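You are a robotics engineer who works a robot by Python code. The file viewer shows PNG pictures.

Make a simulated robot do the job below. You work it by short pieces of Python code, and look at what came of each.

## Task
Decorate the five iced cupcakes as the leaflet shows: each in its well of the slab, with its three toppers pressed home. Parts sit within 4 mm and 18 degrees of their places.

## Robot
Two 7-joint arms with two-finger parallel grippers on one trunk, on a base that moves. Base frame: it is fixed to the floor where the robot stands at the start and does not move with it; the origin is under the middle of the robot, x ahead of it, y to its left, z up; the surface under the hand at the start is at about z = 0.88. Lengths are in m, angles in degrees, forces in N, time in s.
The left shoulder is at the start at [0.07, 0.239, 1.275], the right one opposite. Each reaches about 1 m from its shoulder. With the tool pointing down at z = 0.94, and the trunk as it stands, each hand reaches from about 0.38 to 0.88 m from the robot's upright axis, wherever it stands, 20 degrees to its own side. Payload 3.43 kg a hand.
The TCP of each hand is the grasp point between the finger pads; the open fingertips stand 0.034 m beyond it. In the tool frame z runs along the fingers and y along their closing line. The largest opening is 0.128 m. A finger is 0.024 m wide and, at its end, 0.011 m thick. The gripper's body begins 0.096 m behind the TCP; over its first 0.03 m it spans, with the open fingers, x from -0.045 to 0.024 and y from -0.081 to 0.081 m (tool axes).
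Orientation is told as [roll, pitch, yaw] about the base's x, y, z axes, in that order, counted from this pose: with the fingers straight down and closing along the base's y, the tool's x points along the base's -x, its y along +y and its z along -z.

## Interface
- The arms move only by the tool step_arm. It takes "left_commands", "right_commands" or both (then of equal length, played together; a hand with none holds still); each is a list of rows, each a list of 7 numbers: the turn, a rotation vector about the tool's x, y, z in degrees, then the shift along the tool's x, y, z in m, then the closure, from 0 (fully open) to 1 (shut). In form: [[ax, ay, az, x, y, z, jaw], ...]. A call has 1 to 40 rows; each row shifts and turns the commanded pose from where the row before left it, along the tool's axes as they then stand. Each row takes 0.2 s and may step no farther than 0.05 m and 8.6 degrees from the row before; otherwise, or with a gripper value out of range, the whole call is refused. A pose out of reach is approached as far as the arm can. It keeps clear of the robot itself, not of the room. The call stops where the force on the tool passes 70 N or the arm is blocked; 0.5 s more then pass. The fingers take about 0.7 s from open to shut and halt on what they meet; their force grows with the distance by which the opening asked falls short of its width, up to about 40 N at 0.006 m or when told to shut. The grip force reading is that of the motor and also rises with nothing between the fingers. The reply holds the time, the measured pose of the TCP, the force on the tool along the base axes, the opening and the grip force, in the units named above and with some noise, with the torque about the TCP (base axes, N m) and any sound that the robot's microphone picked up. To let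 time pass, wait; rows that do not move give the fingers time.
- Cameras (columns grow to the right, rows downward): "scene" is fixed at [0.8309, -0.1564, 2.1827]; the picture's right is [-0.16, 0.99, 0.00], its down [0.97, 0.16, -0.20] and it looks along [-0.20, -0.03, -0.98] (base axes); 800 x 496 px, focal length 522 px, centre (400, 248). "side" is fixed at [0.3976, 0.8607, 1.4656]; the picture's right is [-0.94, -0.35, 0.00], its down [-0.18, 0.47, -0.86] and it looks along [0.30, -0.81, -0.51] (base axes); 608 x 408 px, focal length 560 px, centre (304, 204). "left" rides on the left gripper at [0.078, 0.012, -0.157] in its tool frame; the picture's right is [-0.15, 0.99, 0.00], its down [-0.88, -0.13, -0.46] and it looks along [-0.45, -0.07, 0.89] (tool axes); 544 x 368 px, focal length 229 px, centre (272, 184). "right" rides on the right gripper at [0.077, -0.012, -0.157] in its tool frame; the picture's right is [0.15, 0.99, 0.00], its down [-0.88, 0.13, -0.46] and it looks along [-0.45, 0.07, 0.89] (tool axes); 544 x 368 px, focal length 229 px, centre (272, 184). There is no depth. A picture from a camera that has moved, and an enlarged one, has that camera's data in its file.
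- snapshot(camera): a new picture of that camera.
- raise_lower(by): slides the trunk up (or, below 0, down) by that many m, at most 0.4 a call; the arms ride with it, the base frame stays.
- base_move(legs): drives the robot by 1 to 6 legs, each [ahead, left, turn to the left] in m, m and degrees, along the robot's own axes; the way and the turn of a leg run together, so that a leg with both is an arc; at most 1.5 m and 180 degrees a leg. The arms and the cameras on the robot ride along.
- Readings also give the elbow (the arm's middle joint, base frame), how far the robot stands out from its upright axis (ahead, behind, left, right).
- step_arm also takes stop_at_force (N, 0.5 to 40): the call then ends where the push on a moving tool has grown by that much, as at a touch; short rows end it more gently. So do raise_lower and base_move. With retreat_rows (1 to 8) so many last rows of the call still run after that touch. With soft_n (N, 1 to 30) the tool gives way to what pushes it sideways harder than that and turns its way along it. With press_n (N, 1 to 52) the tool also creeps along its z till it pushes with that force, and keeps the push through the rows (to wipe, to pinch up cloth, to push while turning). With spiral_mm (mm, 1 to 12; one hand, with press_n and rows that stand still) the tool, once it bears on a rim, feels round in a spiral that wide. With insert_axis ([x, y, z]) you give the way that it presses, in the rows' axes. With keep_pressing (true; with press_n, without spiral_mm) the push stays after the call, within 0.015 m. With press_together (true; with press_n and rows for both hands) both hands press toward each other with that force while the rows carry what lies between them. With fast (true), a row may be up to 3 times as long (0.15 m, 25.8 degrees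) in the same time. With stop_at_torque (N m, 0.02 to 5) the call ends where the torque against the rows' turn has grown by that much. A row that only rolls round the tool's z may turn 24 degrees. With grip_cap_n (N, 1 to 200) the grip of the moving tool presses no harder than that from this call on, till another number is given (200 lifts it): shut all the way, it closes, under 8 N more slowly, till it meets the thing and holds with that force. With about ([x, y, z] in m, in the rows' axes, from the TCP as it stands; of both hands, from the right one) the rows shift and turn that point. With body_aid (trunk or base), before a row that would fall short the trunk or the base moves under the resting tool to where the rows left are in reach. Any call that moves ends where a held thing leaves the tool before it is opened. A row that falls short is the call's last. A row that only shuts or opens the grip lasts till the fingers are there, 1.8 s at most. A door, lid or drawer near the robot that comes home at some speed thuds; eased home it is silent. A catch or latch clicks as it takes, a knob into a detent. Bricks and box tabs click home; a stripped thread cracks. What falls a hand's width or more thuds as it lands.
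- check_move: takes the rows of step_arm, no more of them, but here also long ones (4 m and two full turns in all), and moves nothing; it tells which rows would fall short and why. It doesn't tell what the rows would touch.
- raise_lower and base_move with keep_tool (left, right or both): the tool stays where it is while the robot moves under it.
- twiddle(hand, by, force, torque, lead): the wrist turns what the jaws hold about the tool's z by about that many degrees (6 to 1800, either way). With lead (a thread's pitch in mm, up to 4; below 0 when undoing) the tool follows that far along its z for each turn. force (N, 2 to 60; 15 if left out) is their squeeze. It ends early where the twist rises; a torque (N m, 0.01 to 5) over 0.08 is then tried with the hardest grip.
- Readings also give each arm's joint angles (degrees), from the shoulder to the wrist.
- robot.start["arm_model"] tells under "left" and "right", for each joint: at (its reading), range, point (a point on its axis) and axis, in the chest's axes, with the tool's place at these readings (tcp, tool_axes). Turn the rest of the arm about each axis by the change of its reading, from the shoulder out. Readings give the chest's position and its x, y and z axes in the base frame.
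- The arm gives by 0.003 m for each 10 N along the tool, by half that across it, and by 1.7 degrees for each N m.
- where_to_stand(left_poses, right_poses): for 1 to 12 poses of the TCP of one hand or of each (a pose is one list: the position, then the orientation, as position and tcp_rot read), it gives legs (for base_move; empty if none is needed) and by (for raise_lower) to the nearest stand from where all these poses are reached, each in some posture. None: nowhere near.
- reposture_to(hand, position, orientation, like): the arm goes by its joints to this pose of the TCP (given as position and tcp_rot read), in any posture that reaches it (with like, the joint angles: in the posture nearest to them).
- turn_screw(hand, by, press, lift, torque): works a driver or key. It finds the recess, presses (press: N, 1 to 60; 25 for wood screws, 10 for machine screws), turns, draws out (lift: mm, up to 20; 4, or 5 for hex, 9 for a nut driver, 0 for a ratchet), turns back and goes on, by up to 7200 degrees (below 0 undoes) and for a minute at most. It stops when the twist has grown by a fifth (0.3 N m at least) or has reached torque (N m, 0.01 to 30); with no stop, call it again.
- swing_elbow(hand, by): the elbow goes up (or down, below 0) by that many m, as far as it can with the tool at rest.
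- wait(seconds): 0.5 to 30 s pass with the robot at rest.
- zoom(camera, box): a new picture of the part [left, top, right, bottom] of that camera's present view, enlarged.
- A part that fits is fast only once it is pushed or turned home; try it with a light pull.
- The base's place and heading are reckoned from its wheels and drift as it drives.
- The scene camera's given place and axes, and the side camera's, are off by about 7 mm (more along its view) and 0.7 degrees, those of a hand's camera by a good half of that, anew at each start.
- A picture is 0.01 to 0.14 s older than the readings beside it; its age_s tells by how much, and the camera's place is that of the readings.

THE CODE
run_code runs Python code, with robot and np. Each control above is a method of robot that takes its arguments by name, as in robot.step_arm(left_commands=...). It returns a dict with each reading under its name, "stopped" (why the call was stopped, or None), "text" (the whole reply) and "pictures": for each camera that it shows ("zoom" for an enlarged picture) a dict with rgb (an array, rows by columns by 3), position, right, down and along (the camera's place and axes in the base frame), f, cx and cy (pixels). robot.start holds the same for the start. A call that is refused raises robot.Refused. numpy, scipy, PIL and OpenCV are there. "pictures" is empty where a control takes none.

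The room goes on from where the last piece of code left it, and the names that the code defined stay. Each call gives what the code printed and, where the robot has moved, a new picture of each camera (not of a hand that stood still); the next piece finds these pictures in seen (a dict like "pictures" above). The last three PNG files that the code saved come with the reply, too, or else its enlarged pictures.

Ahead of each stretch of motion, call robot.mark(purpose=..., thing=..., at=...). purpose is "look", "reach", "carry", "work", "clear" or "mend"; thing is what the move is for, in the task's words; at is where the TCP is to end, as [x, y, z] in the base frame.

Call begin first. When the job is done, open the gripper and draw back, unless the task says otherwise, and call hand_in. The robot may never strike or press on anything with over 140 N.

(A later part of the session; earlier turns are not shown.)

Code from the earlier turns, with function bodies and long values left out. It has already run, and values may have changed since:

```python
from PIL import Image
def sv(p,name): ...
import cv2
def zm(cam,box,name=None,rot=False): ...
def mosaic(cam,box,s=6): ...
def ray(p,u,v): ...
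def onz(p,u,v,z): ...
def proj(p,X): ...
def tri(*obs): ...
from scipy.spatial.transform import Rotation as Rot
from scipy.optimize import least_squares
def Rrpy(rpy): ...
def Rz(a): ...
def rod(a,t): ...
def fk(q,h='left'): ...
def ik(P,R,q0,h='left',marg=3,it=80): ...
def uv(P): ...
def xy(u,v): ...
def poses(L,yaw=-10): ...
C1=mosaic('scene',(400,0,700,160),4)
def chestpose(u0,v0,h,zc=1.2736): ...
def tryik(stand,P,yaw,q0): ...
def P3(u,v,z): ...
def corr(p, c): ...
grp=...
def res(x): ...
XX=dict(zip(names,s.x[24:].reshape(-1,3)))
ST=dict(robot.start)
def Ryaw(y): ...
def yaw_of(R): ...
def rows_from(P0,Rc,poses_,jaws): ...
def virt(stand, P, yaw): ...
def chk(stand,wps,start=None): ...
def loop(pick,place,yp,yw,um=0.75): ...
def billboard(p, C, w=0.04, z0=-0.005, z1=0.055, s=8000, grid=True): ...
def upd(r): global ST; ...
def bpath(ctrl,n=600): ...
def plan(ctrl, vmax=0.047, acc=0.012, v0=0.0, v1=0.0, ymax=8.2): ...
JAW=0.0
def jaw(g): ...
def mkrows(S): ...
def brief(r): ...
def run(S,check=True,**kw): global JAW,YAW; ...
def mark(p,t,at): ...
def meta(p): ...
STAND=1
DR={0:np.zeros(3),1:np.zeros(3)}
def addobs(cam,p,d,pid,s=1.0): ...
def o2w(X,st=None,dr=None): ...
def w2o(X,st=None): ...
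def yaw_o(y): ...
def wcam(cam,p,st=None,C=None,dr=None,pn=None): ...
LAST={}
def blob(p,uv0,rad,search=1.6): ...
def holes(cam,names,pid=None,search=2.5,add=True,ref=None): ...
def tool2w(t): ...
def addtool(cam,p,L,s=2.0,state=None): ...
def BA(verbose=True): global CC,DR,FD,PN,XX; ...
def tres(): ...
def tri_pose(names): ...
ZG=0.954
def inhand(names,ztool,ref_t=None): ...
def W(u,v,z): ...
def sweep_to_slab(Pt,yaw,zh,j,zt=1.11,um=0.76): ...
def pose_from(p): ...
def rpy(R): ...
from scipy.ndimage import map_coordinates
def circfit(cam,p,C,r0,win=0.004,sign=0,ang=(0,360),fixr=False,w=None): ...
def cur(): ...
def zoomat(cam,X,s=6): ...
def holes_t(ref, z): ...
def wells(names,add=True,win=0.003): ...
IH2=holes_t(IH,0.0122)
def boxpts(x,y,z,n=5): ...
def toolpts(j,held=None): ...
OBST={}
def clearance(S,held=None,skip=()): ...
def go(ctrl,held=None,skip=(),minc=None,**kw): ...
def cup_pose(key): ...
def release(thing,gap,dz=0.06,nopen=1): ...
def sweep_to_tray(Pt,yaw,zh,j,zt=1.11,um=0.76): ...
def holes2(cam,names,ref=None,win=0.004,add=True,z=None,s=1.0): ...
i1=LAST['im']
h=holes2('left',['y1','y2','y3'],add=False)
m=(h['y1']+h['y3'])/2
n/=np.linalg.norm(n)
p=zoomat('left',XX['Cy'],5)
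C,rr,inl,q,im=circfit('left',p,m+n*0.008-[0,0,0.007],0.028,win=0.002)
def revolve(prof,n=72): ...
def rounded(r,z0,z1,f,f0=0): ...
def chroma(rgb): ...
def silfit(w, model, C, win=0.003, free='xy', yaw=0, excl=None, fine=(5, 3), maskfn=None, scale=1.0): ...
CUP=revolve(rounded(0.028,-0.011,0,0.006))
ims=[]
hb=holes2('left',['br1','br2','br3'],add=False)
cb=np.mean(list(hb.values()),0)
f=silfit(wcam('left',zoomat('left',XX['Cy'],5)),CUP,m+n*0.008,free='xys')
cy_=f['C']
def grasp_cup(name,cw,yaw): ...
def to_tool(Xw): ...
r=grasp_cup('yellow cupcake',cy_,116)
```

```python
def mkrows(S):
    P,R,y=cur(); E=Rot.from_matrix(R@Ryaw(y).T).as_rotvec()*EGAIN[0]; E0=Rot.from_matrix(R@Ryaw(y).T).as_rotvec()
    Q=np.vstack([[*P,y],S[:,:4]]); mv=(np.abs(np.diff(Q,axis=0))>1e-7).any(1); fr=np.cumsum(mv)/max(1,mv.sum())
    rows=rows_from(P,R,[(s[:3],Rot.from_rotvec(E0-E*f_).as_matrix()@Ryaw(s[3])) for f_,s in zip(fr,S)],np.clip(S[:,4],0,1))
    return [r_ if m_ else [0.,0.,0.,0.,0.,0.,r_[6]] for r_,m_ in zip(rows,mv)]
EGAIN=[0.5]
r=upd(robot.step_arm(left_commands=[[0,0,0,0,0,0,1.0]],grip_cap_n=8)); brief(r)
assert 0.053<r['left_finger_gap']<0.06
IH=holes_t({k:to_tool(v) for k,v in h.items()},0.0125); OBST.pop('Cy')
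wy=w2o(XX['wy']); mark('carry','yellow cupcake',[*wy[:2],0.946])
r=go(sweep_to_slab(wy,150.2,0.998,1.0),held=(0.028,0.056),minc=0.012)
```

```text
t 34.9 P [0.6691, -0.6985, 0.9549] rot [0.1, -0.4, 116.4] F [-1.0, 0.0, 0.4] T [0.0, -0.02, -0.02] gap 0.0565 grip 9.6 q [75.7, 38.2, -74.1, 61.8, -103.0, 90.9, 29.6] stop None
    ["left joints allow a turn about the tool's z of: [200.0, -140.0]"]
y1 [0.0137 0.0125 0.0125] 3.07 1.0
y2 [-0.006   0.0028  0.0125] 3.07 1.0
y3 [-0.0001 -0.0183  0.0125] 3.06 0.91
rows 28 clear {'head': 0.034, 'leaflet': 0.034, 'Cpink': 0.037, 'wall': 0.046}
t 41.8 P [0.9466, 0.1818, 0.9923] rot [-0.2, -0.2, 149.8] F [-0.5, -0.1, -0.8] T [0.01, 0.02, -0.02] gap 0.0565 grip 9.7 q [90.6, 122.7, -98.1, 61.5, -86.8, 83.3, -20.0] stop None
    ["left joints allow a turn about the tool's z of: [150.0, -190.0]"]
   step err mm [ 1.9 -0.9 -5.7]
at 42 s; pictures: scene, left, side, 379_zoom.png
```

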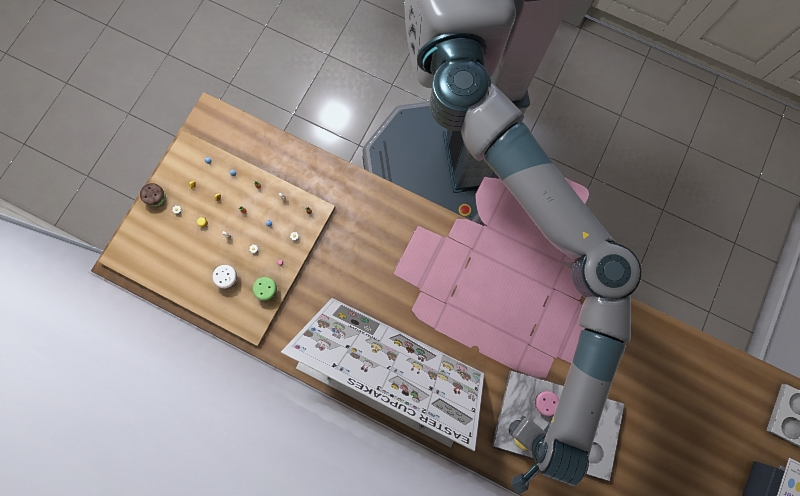

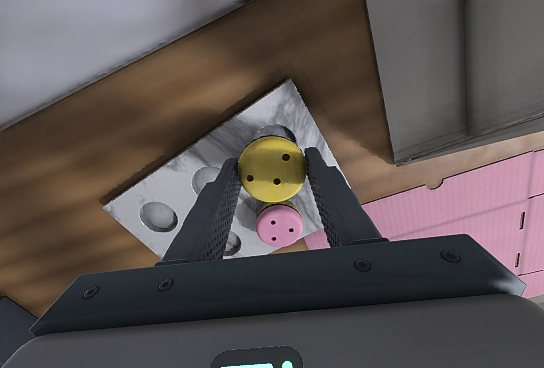

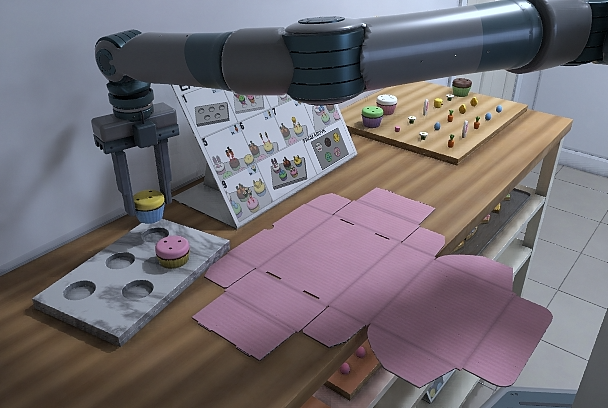

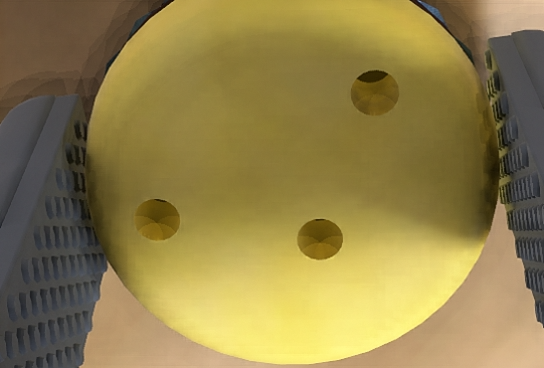

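```python
FRONT=np.degrees(np.arctan2(*(XX['ww']-XX['wy'])[[1,0]]))+90; print(FRONT)
def dirv(a): return np.array([np.cos(np.radians(a)),np.sin(np.radians(a)),0])
ZS=0.9345
def nominal(key):
    c=np.r_[XX['w'+{'P':'p','G':'g','B':'b','Y':'y','W':'w'}[key]][:2],ZS]; f=dirv(FRONT); l=dirv(FRONT-90)  # l: toward the white end
    if key=='Y': return {'Y1':c-0.007*f+0.0168*l,'Y2':c+0.007*f,'Y3':c-0.007*f-0.0168*l}
    if key=='W': return {'W1':c-0.0112*f+0.011*l,'W2':c+0.013*f,'W3':c-0.0112*f-0.011*l}
    return {key+'1':c+0.0138*dirv(FRONT-60),key+'2':c-0.0138*f,key+'3':c+0.0138*dirv(FRONT+60)}
nP=nominal('P')
for cam in('left','scene','side'): holes2(cam,list(nP),ref=nP,win=0.003)
grp.append([k+str(i) for k in 'PGBYW' for i in (1,2,3)])
off=wells(['ww'])
BA()
def rim(n,win=0.003):
    P,R,y=cur(); a=yaw_of(R)+180+np.degrees(DR[STAND][2])+7
    p=zoomat('left',XX[n]+0.015*dirv(a),5); C,rr,inl,q,im=circfit('left',p,XX[n],0.0244,win=win,ang=(a-55,a+55),fixr=True); print('rim',n,((C-XX[n])*1e3).round(2),round(inl,2)); LAST['im']=im; return C
Cw=rim('wy'); Image.fromarray(LAST['im']).save('a.png')
hp=holes2('left',list(nP),add=False); print([XX[k] for k in nP],'centre off',(np.mean([XX[k] for k in nP],0)-XX['wp'])*1e3,tri_pose(list(nP))[1])
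IH=holes_t(IH,0.0125); mt=(IH['y1']+IH['y3'])/2; nt=IH['y2']-mt; nt/=np.linalg.norm(nt); ctool=mt+0.007*nt; print(ctool)
P,R,y=cur(); fw=R@nt; print('faces',np.degrees(np.arctan2(fw[1],fw[0])),yaw_o(FRONT))
```

```text
173.05072215913503
   left P1 [ 0.43 -1.41] r 3.01 inl 1.0
   left P2 [ 0.3  -1.32] r 3.01 inl 1.0
   left P3 [ 0.44 -1.23] r 3.01 inl 1.0
   scene P1 [ 0.48 -1.09] r 2.98 inl 0.94
   scene P2 [ 0.44 -1.16] r 2.96 inl 0.97
   scene P3 [ 0.44 -1.11] r 2.97 inl 0.96
   side P1 [-0.77  0.71] r 3.0 inl 0.92
   side P2 [-0.82  0.68] r 3.01 inl 0.9
   side P3 [-0.84  0.73] r 3.02 inl 0.95
ww [-1.25 -0.51  0.  ] 24.37 0.84
left [-0.1264  0.102  -0.3136] [-1.4029 -0.8409  3.6166] +- [0.0937 0.0655 0.0533] [0.277  0.4534 0.7387] FD [0.0112 0.0011 0.0341]
drift 1 [ 0.4871 -2.5239] -1.2306002898432697 +- [0.7888 1.3371] 0.0827930998573354
rms 0.31 [] tool 1.2
pic noise {'L2': ([0.01, 0.08, -0.02], [2.0, -0.5, -0.8])}
rim wy [-0.51  0.11  0.  ] 0.76
   left P1 [-0.46 -0.03] r 3.03 inl 1.0
   left P2 [-0.47  0.  ] r 3.03 inl 1.0
   left P3 [-0.45  0.03] r 3.03 inl 1.0
[array([0.8721, 0.2276, 0.9333]), array([0.8912, 0.2132, 0.9333]), array([0.8692, 0.2039, 0.9333])] centre off [ 0.3806 -0.7569 33.3231] -7.030006899314498
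y1 [0.0137 0.0125 0.0125] 3.07 1.0
y2 [-0.0059  0.0028  0.0125] 3.06 1.0
y3 [ 0.     -0.0183  0.0125] 3.06 1.0
[ 0.0005 -0.      0.0125]
faces 174.01841661283 174.2813224489783
at 42 s; pictures: a.png
```

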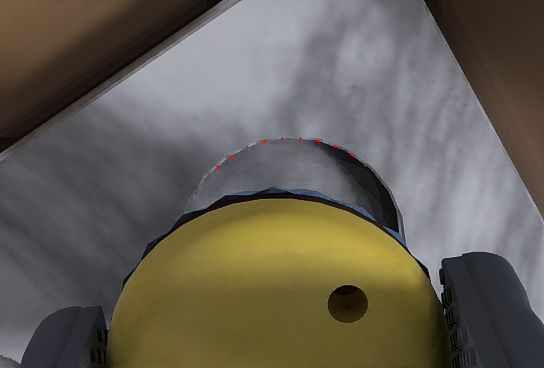

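```python
ZS=0.9333
def setdown(name,Cw,ctool,dyaw):
    P,R,y=cur(); y2=y+dyaw; t=w2o(Cw)-Ryaw(y2)@np.r_[ctool[:2],0]; mark('carry',name,[*t[:2],0.946])
    return go([[*t[:2],P[2]-0.008,y2,1],[*t[:2],P[2]-0.016,y2,1],[*t[:2],0.955,y2,1],[*t[:2],0.940,y2,1]],vmax=0.005,stop_at_force=4)
r=setdown('yellow cupcake',Cw,ctool,0.25)
hp=holes2('left',list(nP),add=False); offp=np.mean([hp[k]-XX[k] for k in hp],0)
IH=holes_t(IH,0.0125); mt=(IH['y1']+IH['y3'])/2; ctool=mt+0.007*nt
print('cupcake-well',(tool2w(ctool)-offp-XX['wy'])*1e3)
sv(zoomat('side',XX['wy']+[0,0,0.015]),'a.png')
```

```text
rows 12 clear {'wall': 0.044, 'leaflet': 0.048, 'Cpink': 0.051, 'Cg': 0.599}
t 44.9 P [0.943, 0.1821, 0.9464] rot [0.0, -0.1, 150.4] F [0.4, 1.2, 0.2] T [0.0, -0.04, 0.02] gap 0.0565 grip 9.1 q [95.1, 122.7, -105.9, 61.5, -87.1, 78.7, -19.3] stop stopped in row 12 (left hand): the force on the tool changed by as much as was asked; the commanded pose now lies on the row's line, as far along as the tool got
    ["left joints allow a turn about the tool's z of: [150.0, -190.0]", "stopped in row 12 (left hand): the force on the tool changed by as much as was asked; the commanded pose now lies on the row's line, as far along as the tool got"]
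   step err mm [0.3 0.9 6.4]
   left P1 [-0.85  1.95] r 2.89 inl 0.62
   left P2 [-2.74  0.91] r 3.05 inl 1.0
   left P3 [ 2.24 -0.08] r 3.04 inl 0.48
y1 [0.0138 0.0125 0.0125] 3.07 1.0
y2 [-0.006   0.0028  0.0125] 3.07 1.0
y3 [-0.     -0.0183  0.0125] 3.07 1.0
cupcake-well [-1.0346 -1.4186 33.2806]
at 45 s; pictures: scene, left, side, a.png
```

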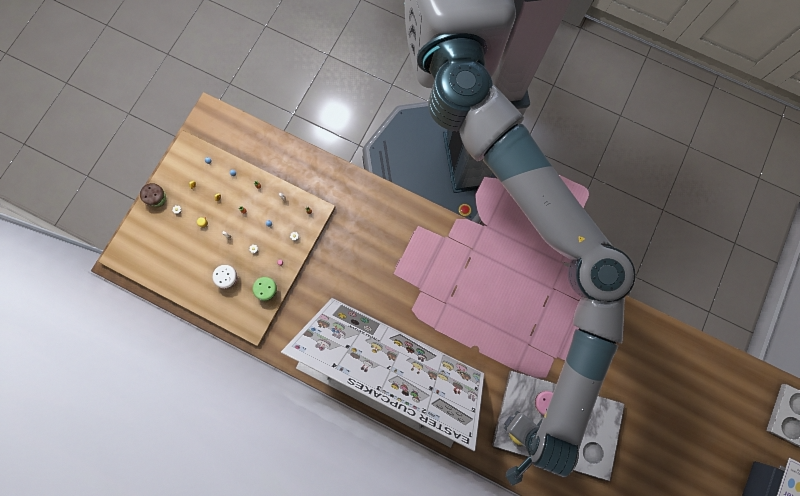

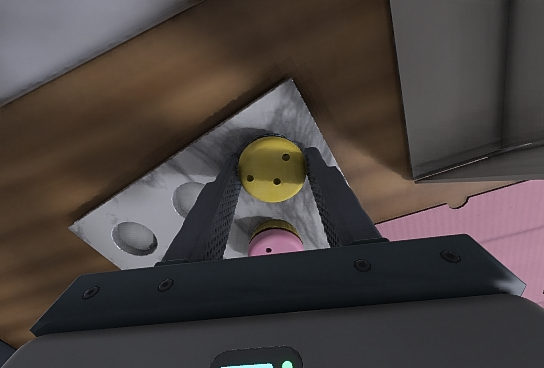

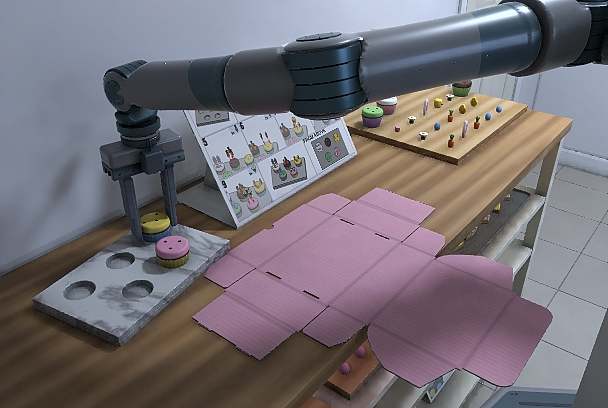

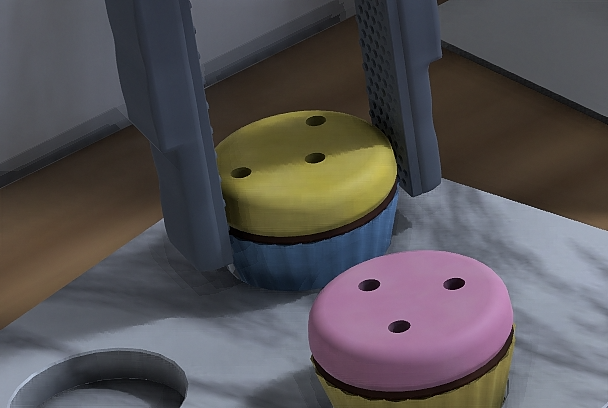

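```python
nY=nominal('Y'); hy=holes2('side',list(nY),ref=nY,win=0.003,add=False)
assert np.abs(np.mean([hy[k]-nY[k] for k in hy],0)).max()<0.002
r=release('yellow cupcake',0.072,0.05); OBST['CY']=(XX['wy'],0.028,0.934)
holes2('left',list(nY),ref=nY,win=0.003); holes2('side',list(nY),ref=nY,win=0.003); holes2('left',list(nP))
c=w2o(XX['Cbr']); mark('reach','brown cupcake',[*c[:2],ZG])
r=go(sweep_to_tray(c,113,1.008,jaw(0.078)),skip=('CY',),minc=0.015)
holes2('scene',list(nY),ref=nY,win=0.003)
hb=holes2('left',['br1','br2','br3']); BA(); hb=holes2('left',['br1','br2','br3'],add=False); Image.fromarray(LAST['im']).save('a.png')
print(tri_pose(['br1','br2','br3']))
```

```text
side Y1 [-0.47 -0.92] r 2.96 inl 0.82
   side Y2 [-0.46 -0.94] r 3.01 inl 0.87
   side Y3 [-0.39 -0.89] r 2.98 inl 0.85
t 47.2 P [0.9429, 0.1816, 0.9946] rot [0.3, 0.1, 150.5] F [-0.5, -0.6, 0.7] T [0.04, -0.02, -0.01] gap 0.0717 grip 0.0 q [89.4, 123.3, -97.9, 62.7, -85.5, 82.6, -19.1] stop None
    ["left joints allow a turn about the tool's z of: [150.0, -190.0]"]
   left Y1 [-1.04  1.48] r 3.08 inl 1.0
   left Y2 [-1.09  1.29] r 3.07 inl 1.0
   left Y3 [-0.92  1.21] r 3.08 inl 1.0
   side Y1 [-0.12 -0.82] r 2.97 inl 0.81
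   side Y2 [-0.11 -0.9 ] r 3.02 inl 0.83
   side Y3 [-0.05 -0.86] r 2.98 inl 0.89
   left P1 [-1.6   2.49] r 3.05 inl 0.99
   left P2 [-1.44  2.4 ] r 3.06 inl 1.0
   left P3 [-1.61  2.34] r 3.05 inl 1.0
rows 31 clear {'Cbr': 0.033, 'wall': 0.047, 'leaflet': 0.053, 'Cpink': 0.064}
t 54.7 P [0.5439, -0.8174, 1.0115] rot [0.4, 0.2, 113.1] F [0.3, 0.3, 1.2] T [-0.01, -0.03, 0.01] gap 0.0767 grip 0.0 q [85.1, 17.0, -80.4, 41.2, -99.0, 91.2, 28.1] stop None
    ["left joints allow a turn about the tool's z of: [200.0, -140.0]"]
   step err mm [ 0.6 -1.9  4.8]
   scene Y1 [-0.02 -0.84] r 2.98 inl 0.99
   scene Y2 [-0.   -0.86] r 2.98 inl 0.94
   scene Y3 [ 0.06 -0.88] r 2.97 inl 0.96
   left br1 [0.35 1.57] r 3.07 inl 1.0
   left br2 [0.44 1.66] r 3.06 inl 1.0
   left br3 [0.47 1.53] r 3.06 inl 1.0
left [-0.1163  0.1104 -0.3208] [-1.3959 -0.8196  3.6765] +- [0.091  0.0638 0.0509] [0.2729 0.4474 0.7307] FD [0.0112 0.0011 0.0341]
drift 1 [ 0.6781 -2.673 ] -1.2396572980027463 +- [0.763  1.2991] 0.08028437254830677
rms 0.29 [] tool 1.2
pic noise {'L2': ([0.02, 0.09, -0.02], [2.0, -0.6, -0.9]), 'left47.2': ([0.03, 0.01, 0.01], [0.7, -1.4, 0.3])}
   left br1 [0.27 1.18] r 3.06 inl 1.0
   left br2 [0.35 1.25] r 3.05 inl 1.0
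   left br3 [0.37 1.15] r 3.06 inl 1.0
(array([ 0.5287, -0.8253,  0.9424]), np.float64(-37.96020520705706), array([0.0138, 0.0138, 0.0138]))
at 55 s; pictures: scene, left, side, a.png
```

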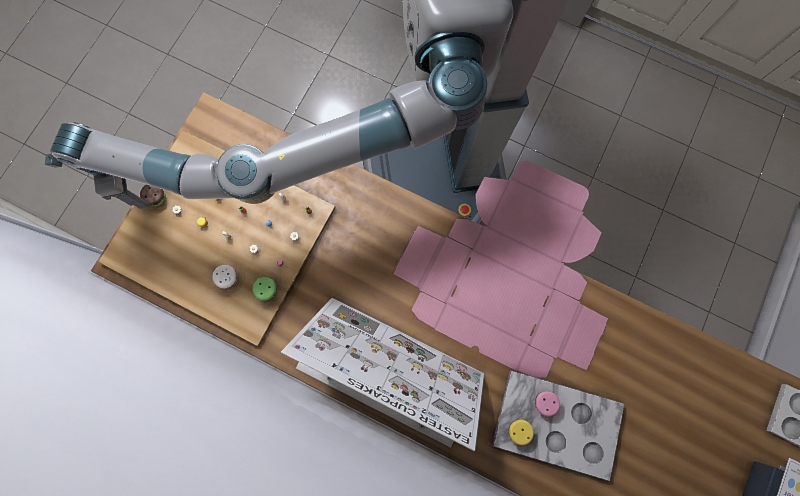

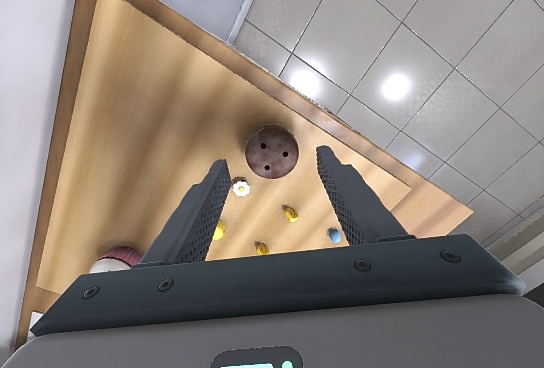

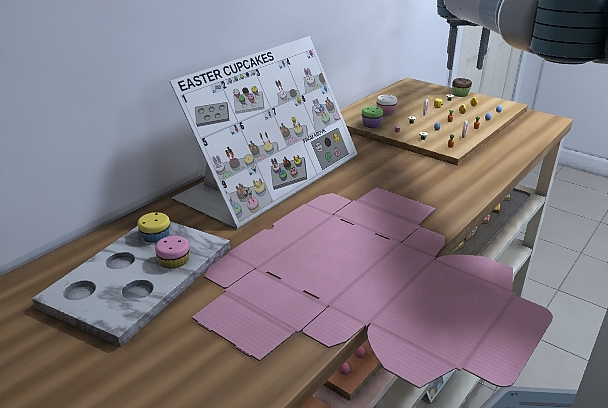

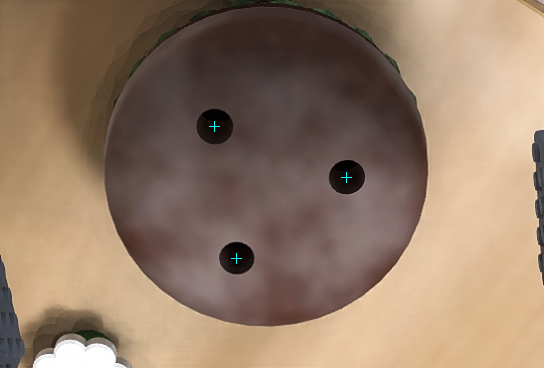

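```python
cb=np.mean(list(hb.values()),0)
r=grasp_cup('brown cupcake',cb,113)
assert 0.053<r['left_finger_gap']<0.06
IH=holes_t({k:to_tool(v) for k,v in hb.items()},0.0125); OBST.pop('Cbr')
wb=w2o(XX['wb']); mark('carry','brown cupcake',[*wb[:2],0.946])
r=go(sweep_to_slab(wb,144,1.003,1.0,zt=1.12),held=(0.028,0.056),minc=0.012)
def ang3(IH):
    P,R,y=cur(); X=np.array([R@v for v in IH.values()]); c=X.mean(0); return np.degrees(np.angle(np.sum(((X[:,0]-c[0])+1j*(X[:,1]-c[1]))**3))/3)
Cw=rim('wb'); Image.fromarray(LAST['im']).save('a.png')
holes2('left',list(nY)); wells(['ww'])
IH=holes_t(IH,0.0125); ctool=np.mean(list(IH.values()),0); print(ctool,ang3(IH),yaw_o(FRONT-180))
```

```text
t 58.2 P [0.5416, -0.811, 0.9525] rot [0.0, -0.3, 113.1] F [-0.6, -0.7, 0.6] T [-0.02, 0.02, -0.03] gap 0.0562 grip 7.0 q [81.0, 16.7, -81.4, 40.7, -100.0, 87.3, 27.9] stop None
    ["left joints allow a turn about the tool's z of: [200.0, -140.0]"]
br1 [0.0009 0.0139 0.0125] 3.1 1.0
br2 [-0.0113 -0.007   0.0125] 3.09 1.0
br3 [ 0.0129 -0.0072  0.0125] 3.09 1.0
rows 33 clear {'fl1': 0.013, 'CY': 0.028, 'Cpink': 0.029, 'leaflet': 0.051}
t 65.4 P [0.9542, 0.2737, 0.9968] rot [0.1, -0.4, 144.2] F [0.1, 0.2, -0.1] T [0.04, 0.05, 0.0] gap 0.0562 grip 6.5 q [95.1, 119.9, -96.4, 40.1, -90.3, 87.1, -44.1] stop None
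    ["left joints allow a turn about the tool's z of: [120.0, -210.0]"]
   step err mm [ 2.5  2.9 -5.1]
rim wb [-0.96  0.19  0.  ] 0.92
   left Y1 [-1.29 -0.  ] r 3.06 inl 1.0
   left Y2 [-1.34 -0.04] r 3.06 inl 1.0
   left Y3 [-1.33 -0.1 ] r 3.07 inl 1.0
ww [-0.91  0.38  0.  ] 24.39 0.42
br1 [0.001  0.0139 0.0125] 3.1 1.0
br2 [-0.0112 -0.007   0.0125] 3.09 1.0
br3 [ 0.013  -0.0072  0.0125] 3.1 1.0
[ 0.0009 -0.0001  0.0125] -5.515797345257333 -5.709620542862219
at 65 s; pictures: scene, left, side, a.png
```

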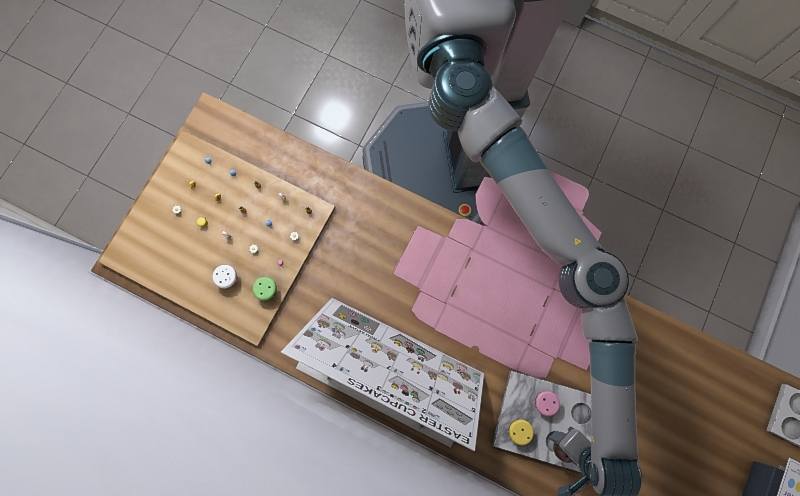

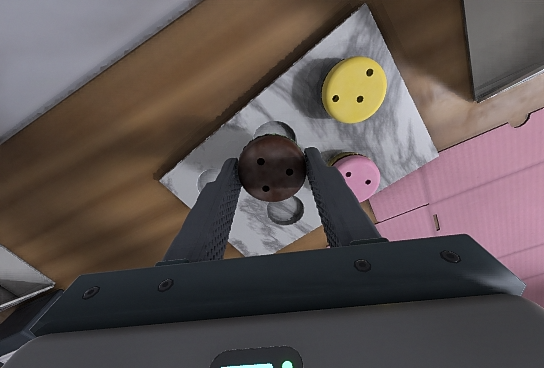

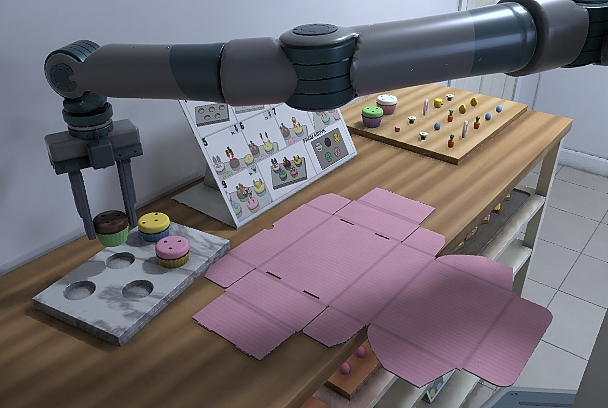

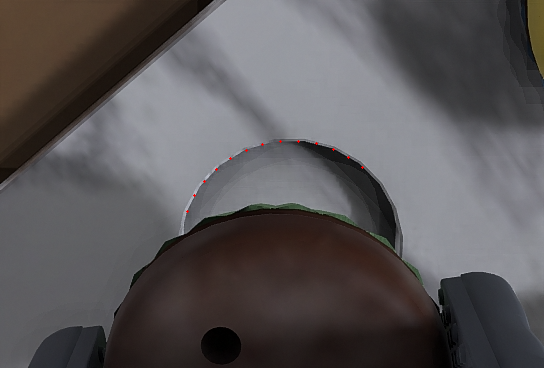

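```python
r=setdown('brown cupcake',Cw+[-0.0002,-0.0001,0],ctool,-0.2)
assert r['left_position'][2]<0.949
nB=nominal('B'); hh=holes2('side',list(nB),ref=nB,win=0.003,add=False); sv(zoomat('side',XX['wb']+[0,0,0.015]),'a.png')
assert np.abs(np.mean([hh[k]-nB[k] for k in hh],0)).max()<0.002
r=release('brown cupcake',0.072,0.05); OBST['CB']=(XX['wb'],0.028,0.934)
holes2('left',list(nB),ref=nB,win=0.003); holes2('side',list(nB),ref=nB,win=0.003); holes2('left',list(nY))
c=w2o(XX['Cg']); mark('reach','green cupcake',[*c[:2],ZG])
P,R,y=cur(); j=jaw(0.078)
r=go([[*P[:2],1.08,y,JAW],[*W(0.80,0.45,1.11),y,JAW],[*W(0.75,0.2,1.11),y,j],[*W(0.76,-0.1,1.11),141,j],[*c[:2],1.10,140,j],[*c[:2],1.045,140,j],[*c[:2],1.006,140,j]],skip=('CB',),minc=0.015)
holes2('scene',list(nB),ref=nB,win=0.003)
hg=holes2('left',['g1','g2','g3']); holes2('left',['w1','w2','w3']); BA(); hg=holes2('left',['g1','g2','g3'],add=False); Image.fromarray(LAST['im']).save('b.png')
print(tri_pose(['g1','g2','g3']))
```

```text
rows 13 clear {'Cpink': 0.042, 'CY': 0.043, 'wall': 0.065, 'leaflet': 0.138}
t 68.7 P [0.951, 0.2711, 0.9428] rot [0.1, -0.4, 143.6] F [0.7, 0.8, -0.2] T [0.04, -0.03, 0.03] gap 0.0562 grip 6.2 q [101.8, 120.2, -105.3, 39.8, -90.1, 82.5, -44.6] stop stopped in row 13 (left hand): the force on the tool changed by as much as was asked; the commanded pose now lies on the row's line, as far along as the tool got
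    ["left joints allow a turn about the tool's z of: [120.0, -210.0]", "stopped in row 13 (left hand): the force on the tool changed by as much as was asked; the commanded pose now lies on the row's line, as far along as the tool got"]
   step err mm [-0.3 -0.9  3.8]
   side B1 [ 0.31 -0.96] r 2.99 inl 0.85
   side B2 [ 0.27 -0.99] r 3.0 inl 0.85
   side B3 [ 0.28 -1.03] r 3.03 inl 0.9
t 71.5 P [0.9487, 0.2703, 0.9933] rot [0.1, 0.2, 143.7] F [0.0, -0.4, 0.2] T [0.02, 0.02, 0.0] gap 0.0723 grip 0.1 q [93.9, 121.6, -97.4, 44.1, -88.3, 85.5, -42.4] stop None
    ["left joints allow a turn about the tool's z of: [130.0, -210.0]"]
   left B1 [-2.25 -0.59] r 3.05 inl 1.0
   left B2 [-2.06 -0.73] r 3.05 inl 0.88
   left B3 [-2.27 -0.79] r 3.07 inl 1.0
   side B1 [ 0.19 -0.92] r 3.0 inl 0.88
   side B2 [ 0.22 -1.  ] r 3.0 inl 0.88
   side B3 [ 0.17 -0.93] r 3.03 inl 0.87
   left Y1 [-2.18 -0.41] r 3.07 inl 1.0
   left Y2 [-2.24 -0.52] r 3.07 inl 1.0
   left Y3 [-2.15 -0.59] r 3.08 inl 1.0
rows 24 clear {'Cg': 0.032, 'Cpink': 0.034, 'CY': 0.036, 'Cw': 0.04}
t 77.5 P [0.7282, -0.4818, 1.0063] rot [0.1, 0.2, 140.2] F [-0.2, -0.1, 0.2] T [0.03, 0.02, 0.02] gap 0.0775 grip 0.1 q [69.6, 70.0, -67.8, 98.7, -96.5, 93.6, 58.7] stop None
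    ["left joints allow a turn about the tool's z of: [230.0, -110.0]"]
   step err mm [ 3.  -2.3  2.3]
   scene B1 [ 0.16 -0.73] r 2.97 inl 0.97
   scene B2 [ 0.15 -0.82] r 2.99 inl 0.9
   scene B3 [ 0.14 -0.77] r 2.98 inl 0.92
   left g1 [-0.53  0.76] r 3.07 inl 1.0
   left g2 [-0.51  0.89] r 3.06 inl 1.0
   left g3 [-0.51  0.79] r 3.07 inl 1.0
   left w1 [-0.48 -0.06] r 3.08 inl 1.0
   left w2 [-0.47  0.09] r 3.07 inl 1.0
   left w3 [-0.29  0.18] r 3.07 inl 1.0
left [-0.1297  0.1097 -0.3295] [-1.3829 -0.8996  3.8429] +- [0.089  0.0621 0.0466] [0.2683 0.4407 0.7166] FD [0.0112 0.0011 0.0341]
drift 1 [ 1.0346 -2.4927] -1.2535268197179026 +- [0.7365 1.2548] 0.07718608622134061
rms 0.28 [] tool 1.2
pic noise {'L2': ([0.02, 0.09, -0.02], [2.0, -0.6, -1.0]), 'left24.2': ([-0.01, 0.03, -0.0], [1.4, 0.4, 0.5])}
   left g1 [-0.25  0.49] r 3.07 inl 1.0
   left g2 [-0.24  0.59] r 3.06 inl 1.0
   left g3 [-0.2   0.51] r 3.06 inl 1.0
(array([ 0.7175, -0.4958,  0.9426]), np.float64(-10.484618474712466), array([0.0138, 0.0138, 0.0138]))
at 78 s; pictures: scene, left, side, a.png, b.png
```

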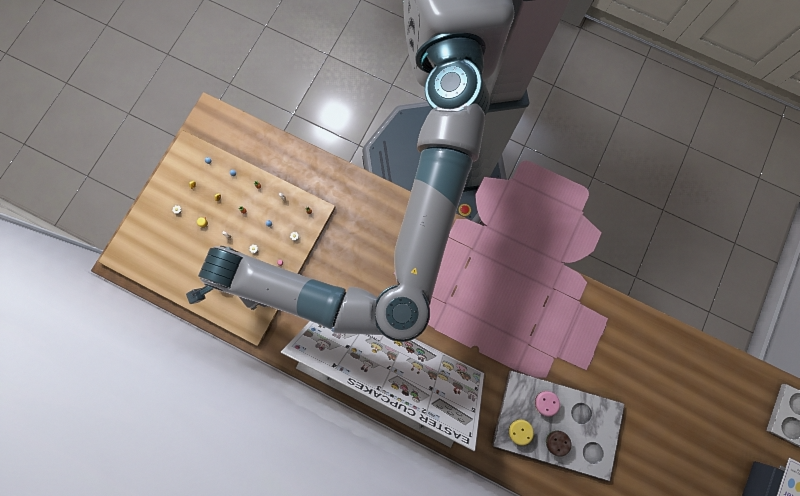

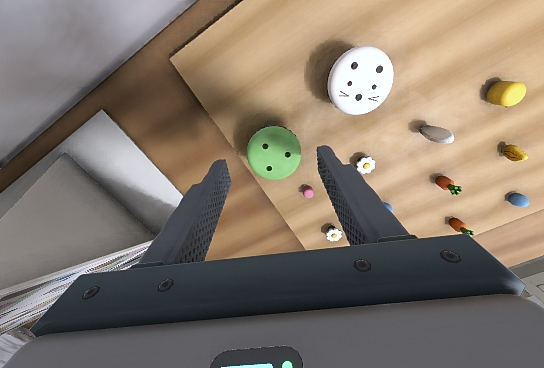

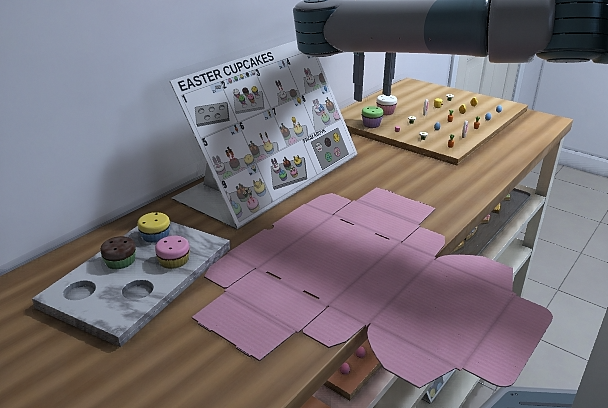

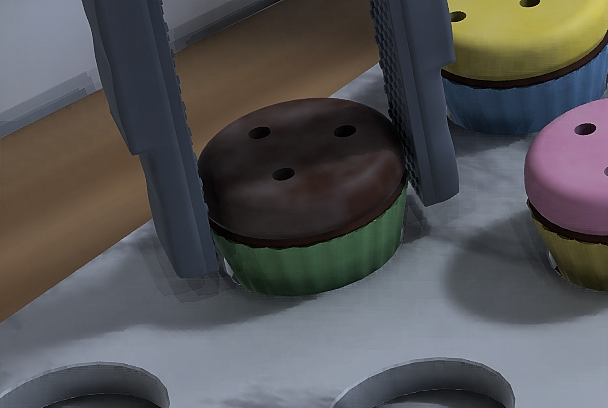

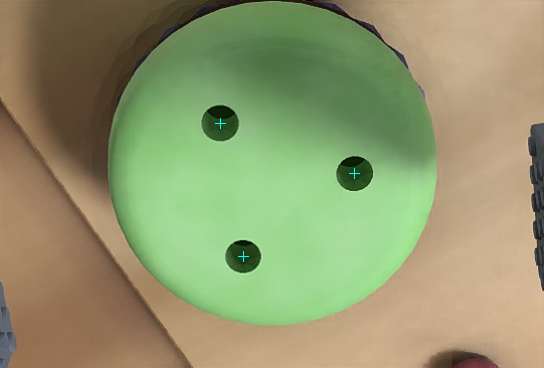

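```python
print('elbow',uv(o2w(ST['left_elbow'])),ST['left_elbow'][2])
r=grasp_cup('green cupcake',np.mean(list(hg.values()),0),140)
assert 0.053<r['left_finger_gap']<0.06
IH=holes_t({k:to_tool(v) for k,v in hg.items()},0.0125); OBST.pop('Cg')
wg=w2o(XX['wg']); mark('carry','green cupcake',[*wg[:2],0.946]); P,R,y=cur()
r=go([[*P[:2],P[2]+0.06,y,1],[*P[:2],1.08,y,1],[*W(0.73,-0.1,1.10),141,1],[*W(0.72,0.25,1.10),142,1],[*wg[:2],1.10,143.5,1],[*wg[:2],1.04,143.5,1],[*wg[:2],1.0,143.5,1]],held=(0.028,0.056),minc=0.01)
Cw=rim('wg'); Image.fromarray(LAST['im']).save('a.png')
holes2('left',list(nB)); holes2('left',list(nP)); wells(['ww'])
IH=holes_t(IH,0.0125); ctool=np.mean(list(IH.values()),0); print(ctool,ang3(IH),yaw_o(FRONT-180))
```

```text
elbow [0.7581 0.0713] 1.2259
t 80.4 P [0.7232, -0.4793, 0.9525] rot [0.2, 0.2, 140.2] F [-0.1, 0.3, -0.5] T [0.0, 0.03, -0.02] gap 0.0571 grip 9.5 q [64.4, 69.4, -69.3, 98.2, -99.2, 87.5, 58.8] stop None
    ["left joints allow a turn about the tool's z of: [230.0, -110.0]"]
g1 [-0.0011  0.0139  0.0125] 3.09 0.98
g2 [-0.0133 -0.0069  0.0125] 3.08 1.0
g3 [ 0.0108 -0.0072  0.0125] 3.09 1.0
rows 26 clear {'Cpink': 0.026, 'nose': 0.032, 'Cw': 0.035, 'CB': 0.037}
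t 86.9 P [0.8797, 0.3238, 1.0009] rot [0.0, 0.1, 143.5] F [-0.3, -0.1, -1.7] T [0.02, -0.01, 0.0] gap 0.0571 grip 10.0 q [91.4, 133.3, -95.4, 56.0, -88.3, 85.9, -42.6] stop None
    ["left joints allow a turn about the tool's z of: [130.0, -210.0]"]
   step err mm [ 3.9 -0.7  2.2]
rim wg [-0.39  0.01  0.  ] 0.97
   left B1 [-0.27 -0.12] r 3.05 inl 0.81
   left B2 [-0.27 -0.11] r 3.05 inl 0.99
   left B3 [-0.28 -0.14] r 3.06 inl 0.98
   left P1 [-0.45 -0.26] r 3.05 inl 1.0
   left P2 [-0.42 -0.27] r 3.06 inl 1.0
   left P3 [-0.44 -0.32] r 3.06 inl 1.0
ww [-0.47  0.02  0.  ] 24.45 0.8
g1 [-0.001   0.0139  0.0125] 3.1 1.0
g2 [-0.0133 -0.007   0.0125] 3.08 1.0
g3 [ 0.0109 -0.0072  0.0125] 3.09 1.0
[-0.0011 -0.0001  0.0125] -5.965004170904451 -5.695751021147063
at 87 s; pictures: scene, left, side, a.png
```

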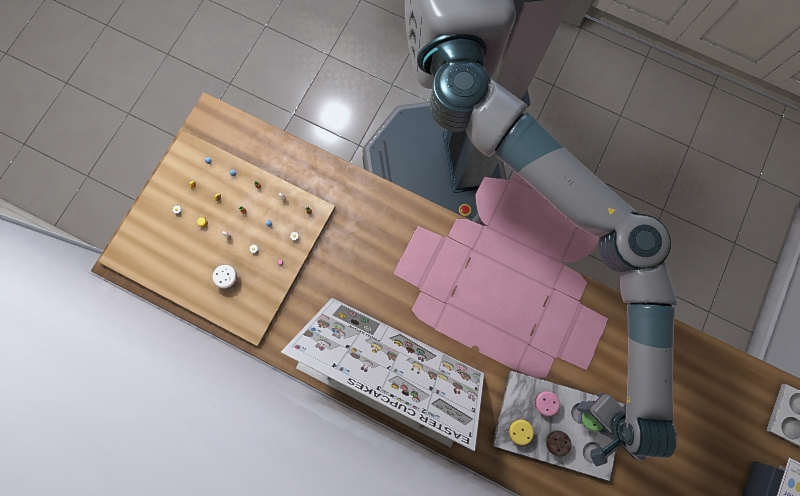

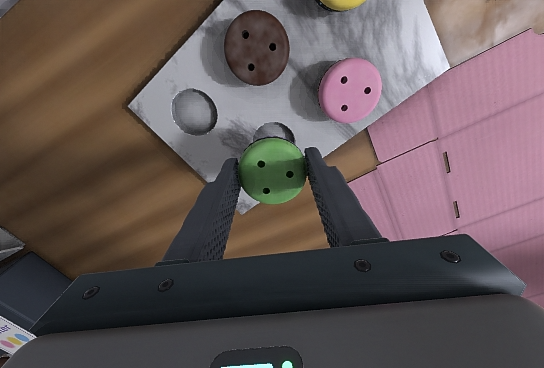

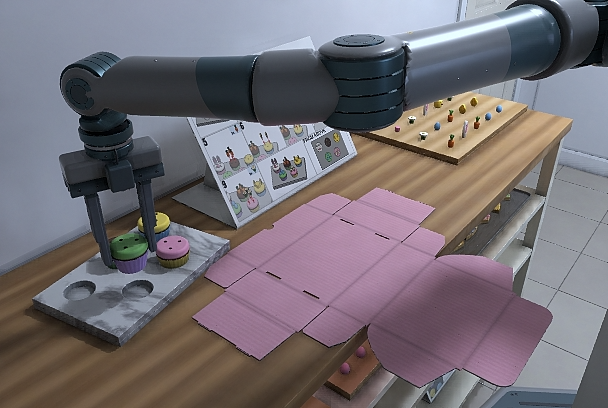

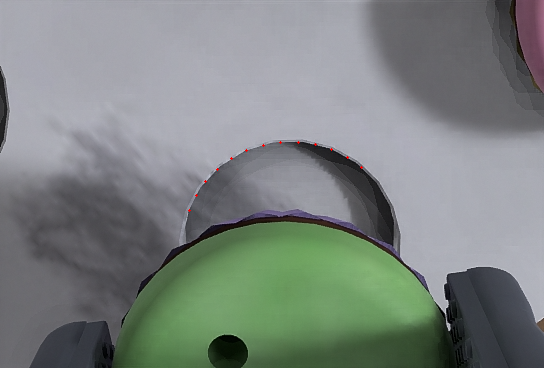

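```python
r=setdown('green cupcake',Cw+[0,0.0003,0],ctool,0.25)
assert r['left_position'][2]<0.949
nG=nominal('G'); hh=holes2('side',list(nG),ref=nG,win=0.003,add=False)
assert np.abs(np.mean([hh[k]-nG[k] for k in hh],0)).max()<0.002
r=release('green cupcake',0.072,0.05); OBST['CG']=(XX['wg'],0.028,0.934)
holes2('left',list(nG),ref=nG,win=0.003); holes2('side',list(nG),ref=nG,win=0.003); holes2('left',list(nB)); holes2('left',list(nP))
w_=wcam('scene',C1)
for z in (0.15,0.2,0.25,0.3): print(z,onz(w_,160,525,z),onz(w_,410,555,z),onz(w_,165,412,z))
for z in (0.6,0.7,0.8): print(z,onz(w_,523,288,z),onz(w_,222,190,z))
C2=mosaic('scene',(380,0,620,240),4); sv(C2,'a.png')
```

```text
rows 13 clear {'Cpink': 0.041, 'CB': 0.051, 'CY': 0.11, 'wall': 0.15}
t 90.2 P [0.877, 0.3236, 0.9439] rot [-0.1, 0.0, 143.5] F [1.1, 0.7, 0.2] T [0.02, -0.02, 0.0] gap 0.0571 grip 9.6 q [97.4, 133.3, -102.0, 55.1, -90.5, 81.8, -42.8] stop stopped in row 13 (left hand): the force on the tool changed by as much as was asked; the commanded pose now lies on the row's line, as far along as the tool got
    ["left joints allow a turn about the tool's z of: [130.0, -210.0]", "stopped in row 13 (left hand): the force on the tool changed by as much as was asked; the commanded pose now lies on the row's line, as far along as the tool got"]
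   step err mm [-1.4  0.4  5.1]
   side G1 [ 0.17 -1.2 ] r 3.03 inl 0.92
   side G2 [ 0.18 -1.4 ] r 3.03 inl 0.9
   side G3 [ 0.15 -1.29] r 3.02 inl 0.91
t 92.2 P [0.8778, 0.3233, 0.9937] rot [0.0, 0.0, 143.5] F [-0.2, 0.2, 0.3] T [0.0, 0.0, 0.02] gap 0.0718 grip 0.0 q [91.5, 133.6, -96.6, 56.7, -87.9, 84.9, -42.2] stop None
    ["left joints allow a turn about the tool's z of: [130.0, -210.0]"]
   left G1 [-0.31  0.15] r 3.05 inl 1.0
   left G2 [-0.34  0.07] r 3.05 inl 1.0
   left G3 [-0.38  0.14] r 3.05 inl 1.0
   side G1 [-0.17 -1.2 ] r 3.02 inl 0.95
   side G2 [-0.24 -1.3 ] r 3.03 inl 0.93
   side G3 [-0.3  -1.21] r 3.03 inl 0.92
   left B1 [0.28 1.1 ] r 3.04 inl 0.86
   left B2 [0.21 1.18] r 3.04 inl 0.98
   left B3 [0.29 1.17] r 3.05 inl 0.99
   left P1 [0.44 1.02] r 3.05 inl 1.0
   left P2 [0.42 1.08] r 3.05 inl 1.0
   left P3 [0.49 1.06] r 3.05 inl 1.0
0.15 [-0.1209 -0.1165  0.15  ] [-0.1303  0.1478  0.15  ] [-0.2495 -0.1296  0.15  ]
0.2 [-0.0977 -0.1176  0.2   ] [-0.1069  0.1403  0.2   ] [-0.2232 -0.1303  0.2   ]
0.25 [-0.0745 -0.1186  0.25  ] [-0.0835  0.1328  0.25  ] [-0.1969 -0.1311  0.25  ]
0.3 [-0.0514 -0.1197  0.3   ] [-0.0601  0.1253  0.3   ] [-0.1706 -0.1318  0.3   ]
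0.6 [-0.1747  0.1462  0.6   ] [-0.2237 -0.1174  0.6   ]
0.7 [-0.1119  0.127   0.7   ] [-0.1579 -0.1201  0.7   ]
0.8 [-0.0491  0.1079  0.8   ] [-0.0921 -0.1227  0.8   ]
at 92 s; pictures: scene, left, side, a.png
```

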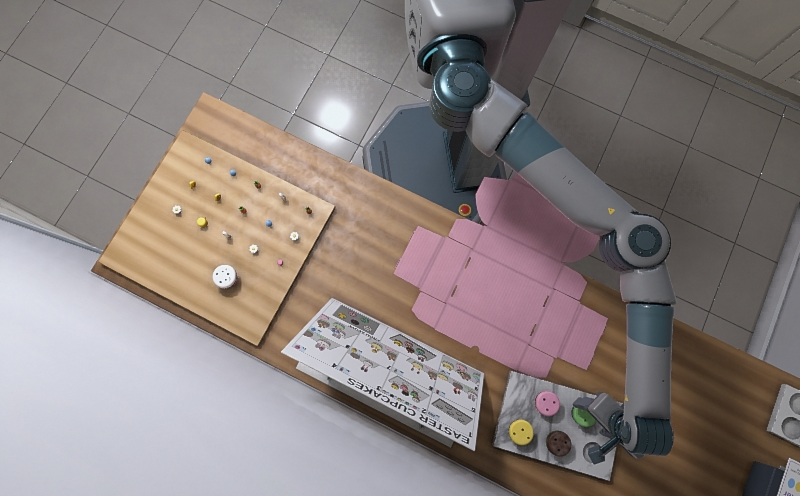

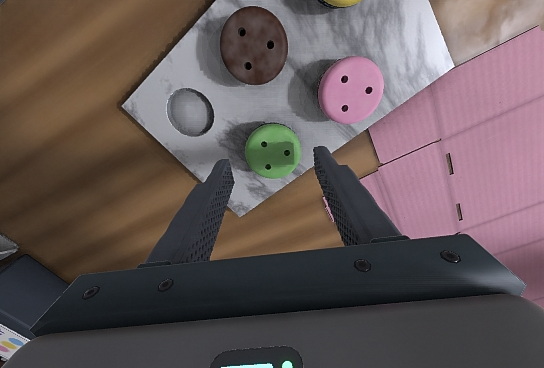

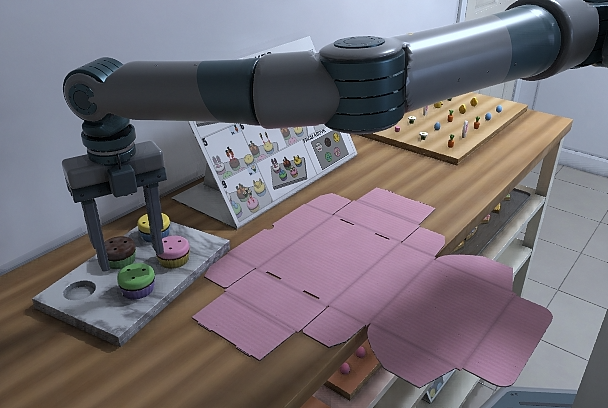

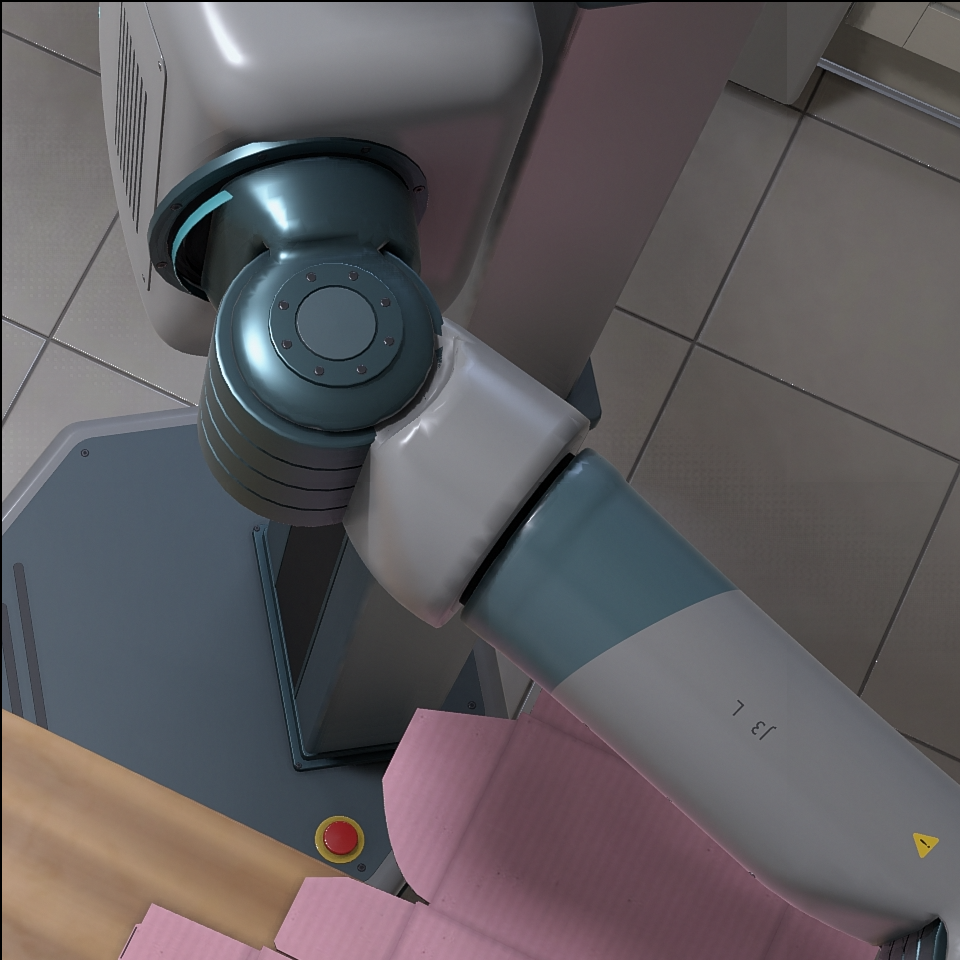

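```python
c=w2o(XX['Cw']); mark('reach','white cupcake',[*c[:2],ZG])
P,R,y=cur(); j=jaw(0.078)
r=go([[*P[:2],1.06,y,JAW],[*W(0.75,0.45,1.10),y-5,JAW],[*W(0.74,0.2,1.11),128,j],[*W(0.76,-0.15,1.11),105,j],[*c[:2],1.10,93.5,j],[*c[:2],1.045,93.5,j],[*c[:2],1.006,93.5,j]],skip=('CG',),minc=0.015)
holes2('scene',list(nG),ref=nG,win=0.003)
hw=holes2('left',['w1','w2','w3']); BA(); hw=holes2('left',['w1','w2','w3'],add=False)
m=(hw['w1']+hw['w3'])/2; n=hw['w2']-m; print(np.linalg.norm(n),np.linalg.norm(hw['w1']-hw['w3'])); n/=np.linalg.norm(n)
f=silfit(wcam('left',zoomat('left',XX['Cw'],5)),CUP,m+n*0.011,free='xys'); print((f['C']-m)@n,f['C']-m-n*((f['C']-m)@n),f['s'],f['inl'],np.degrees(np.arctan2(n[1],n[0]))); cw_=f['C']
Image.fromarray(f['im']).save('a.png')
M4=mosaic('left',(180,60,460,260),5); sv(M4,'b.png')
```

```text
rows 27 clear {'Cw': 0.032, 'Cpink': 0.034, 'ear2': 0.052, 'leaflet': 0.056}
t 98.7 P [0.714, -0.5858, 1.0059] rot [0.2, -0.3, 93.8] F [-0.2, -0.5, -0.1] T [-0.01, 0.0, 0.04] gap 0.0779 grip 0.0 q [73.6, 55.1, -67.5, 82.5, -100.2, 97.6, 10.1] stop None
    ["left joints allow a turn about the tool's z of: [180.0, -160.0]"]
   step err mm [ 0.9 -0.3 -0. ]
   scene G1 [-0.3  -0.73] r 2.99 inl 0.98
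   scene G2 [-0.38 -0.85] r 2.99 inl 0.95
   scene G3 [-0.43 -0.73] r 2.97 inl 0.97
   left w1 [0.97 0.74] r 3.03 inl 1.0
   left w2 [0.95 0.61] r 3.04 inl 1.0
   left w3 [0.9  0.77] r 3.04 inl 1.0
left [-0.1258  0.0999 -0.3211] [-1.34   -0.8911  3.8005] +- [0.0854 0.0597 0.0438] [0.261  0.4308 0.71  ] FD [0.0112 0.0011 0.0341]
drift 1 [ 0.9753 -2.3696] -1.2700058513642634 +- [0.7105 1.2302] 0.07476330238163889
rms 0.27 [] tool 1.2
pic noise {'L2': ([0.02, 0.1, -0.03], [2.1, -0.6, -1.1]), 'left24.2': ([-0.01, 0.03, -0.01], [1.4, 0.5, 0.6])}
   left w1 [0.87 0.63] r 3.03 inl 1.0
   left w2 [0.86 0.56] r 3.04 inl 1.0
   left w3 [0.83 0.64] r 3.04 inl 1.0
0.02392797308629995 0.021932033083578287
0.011960152015257181 [0. 0. 0.] 1.007855101098074 0.975 123.80405148429946
at 99 s; pictures: scene, left, side, a.png, b.png
```

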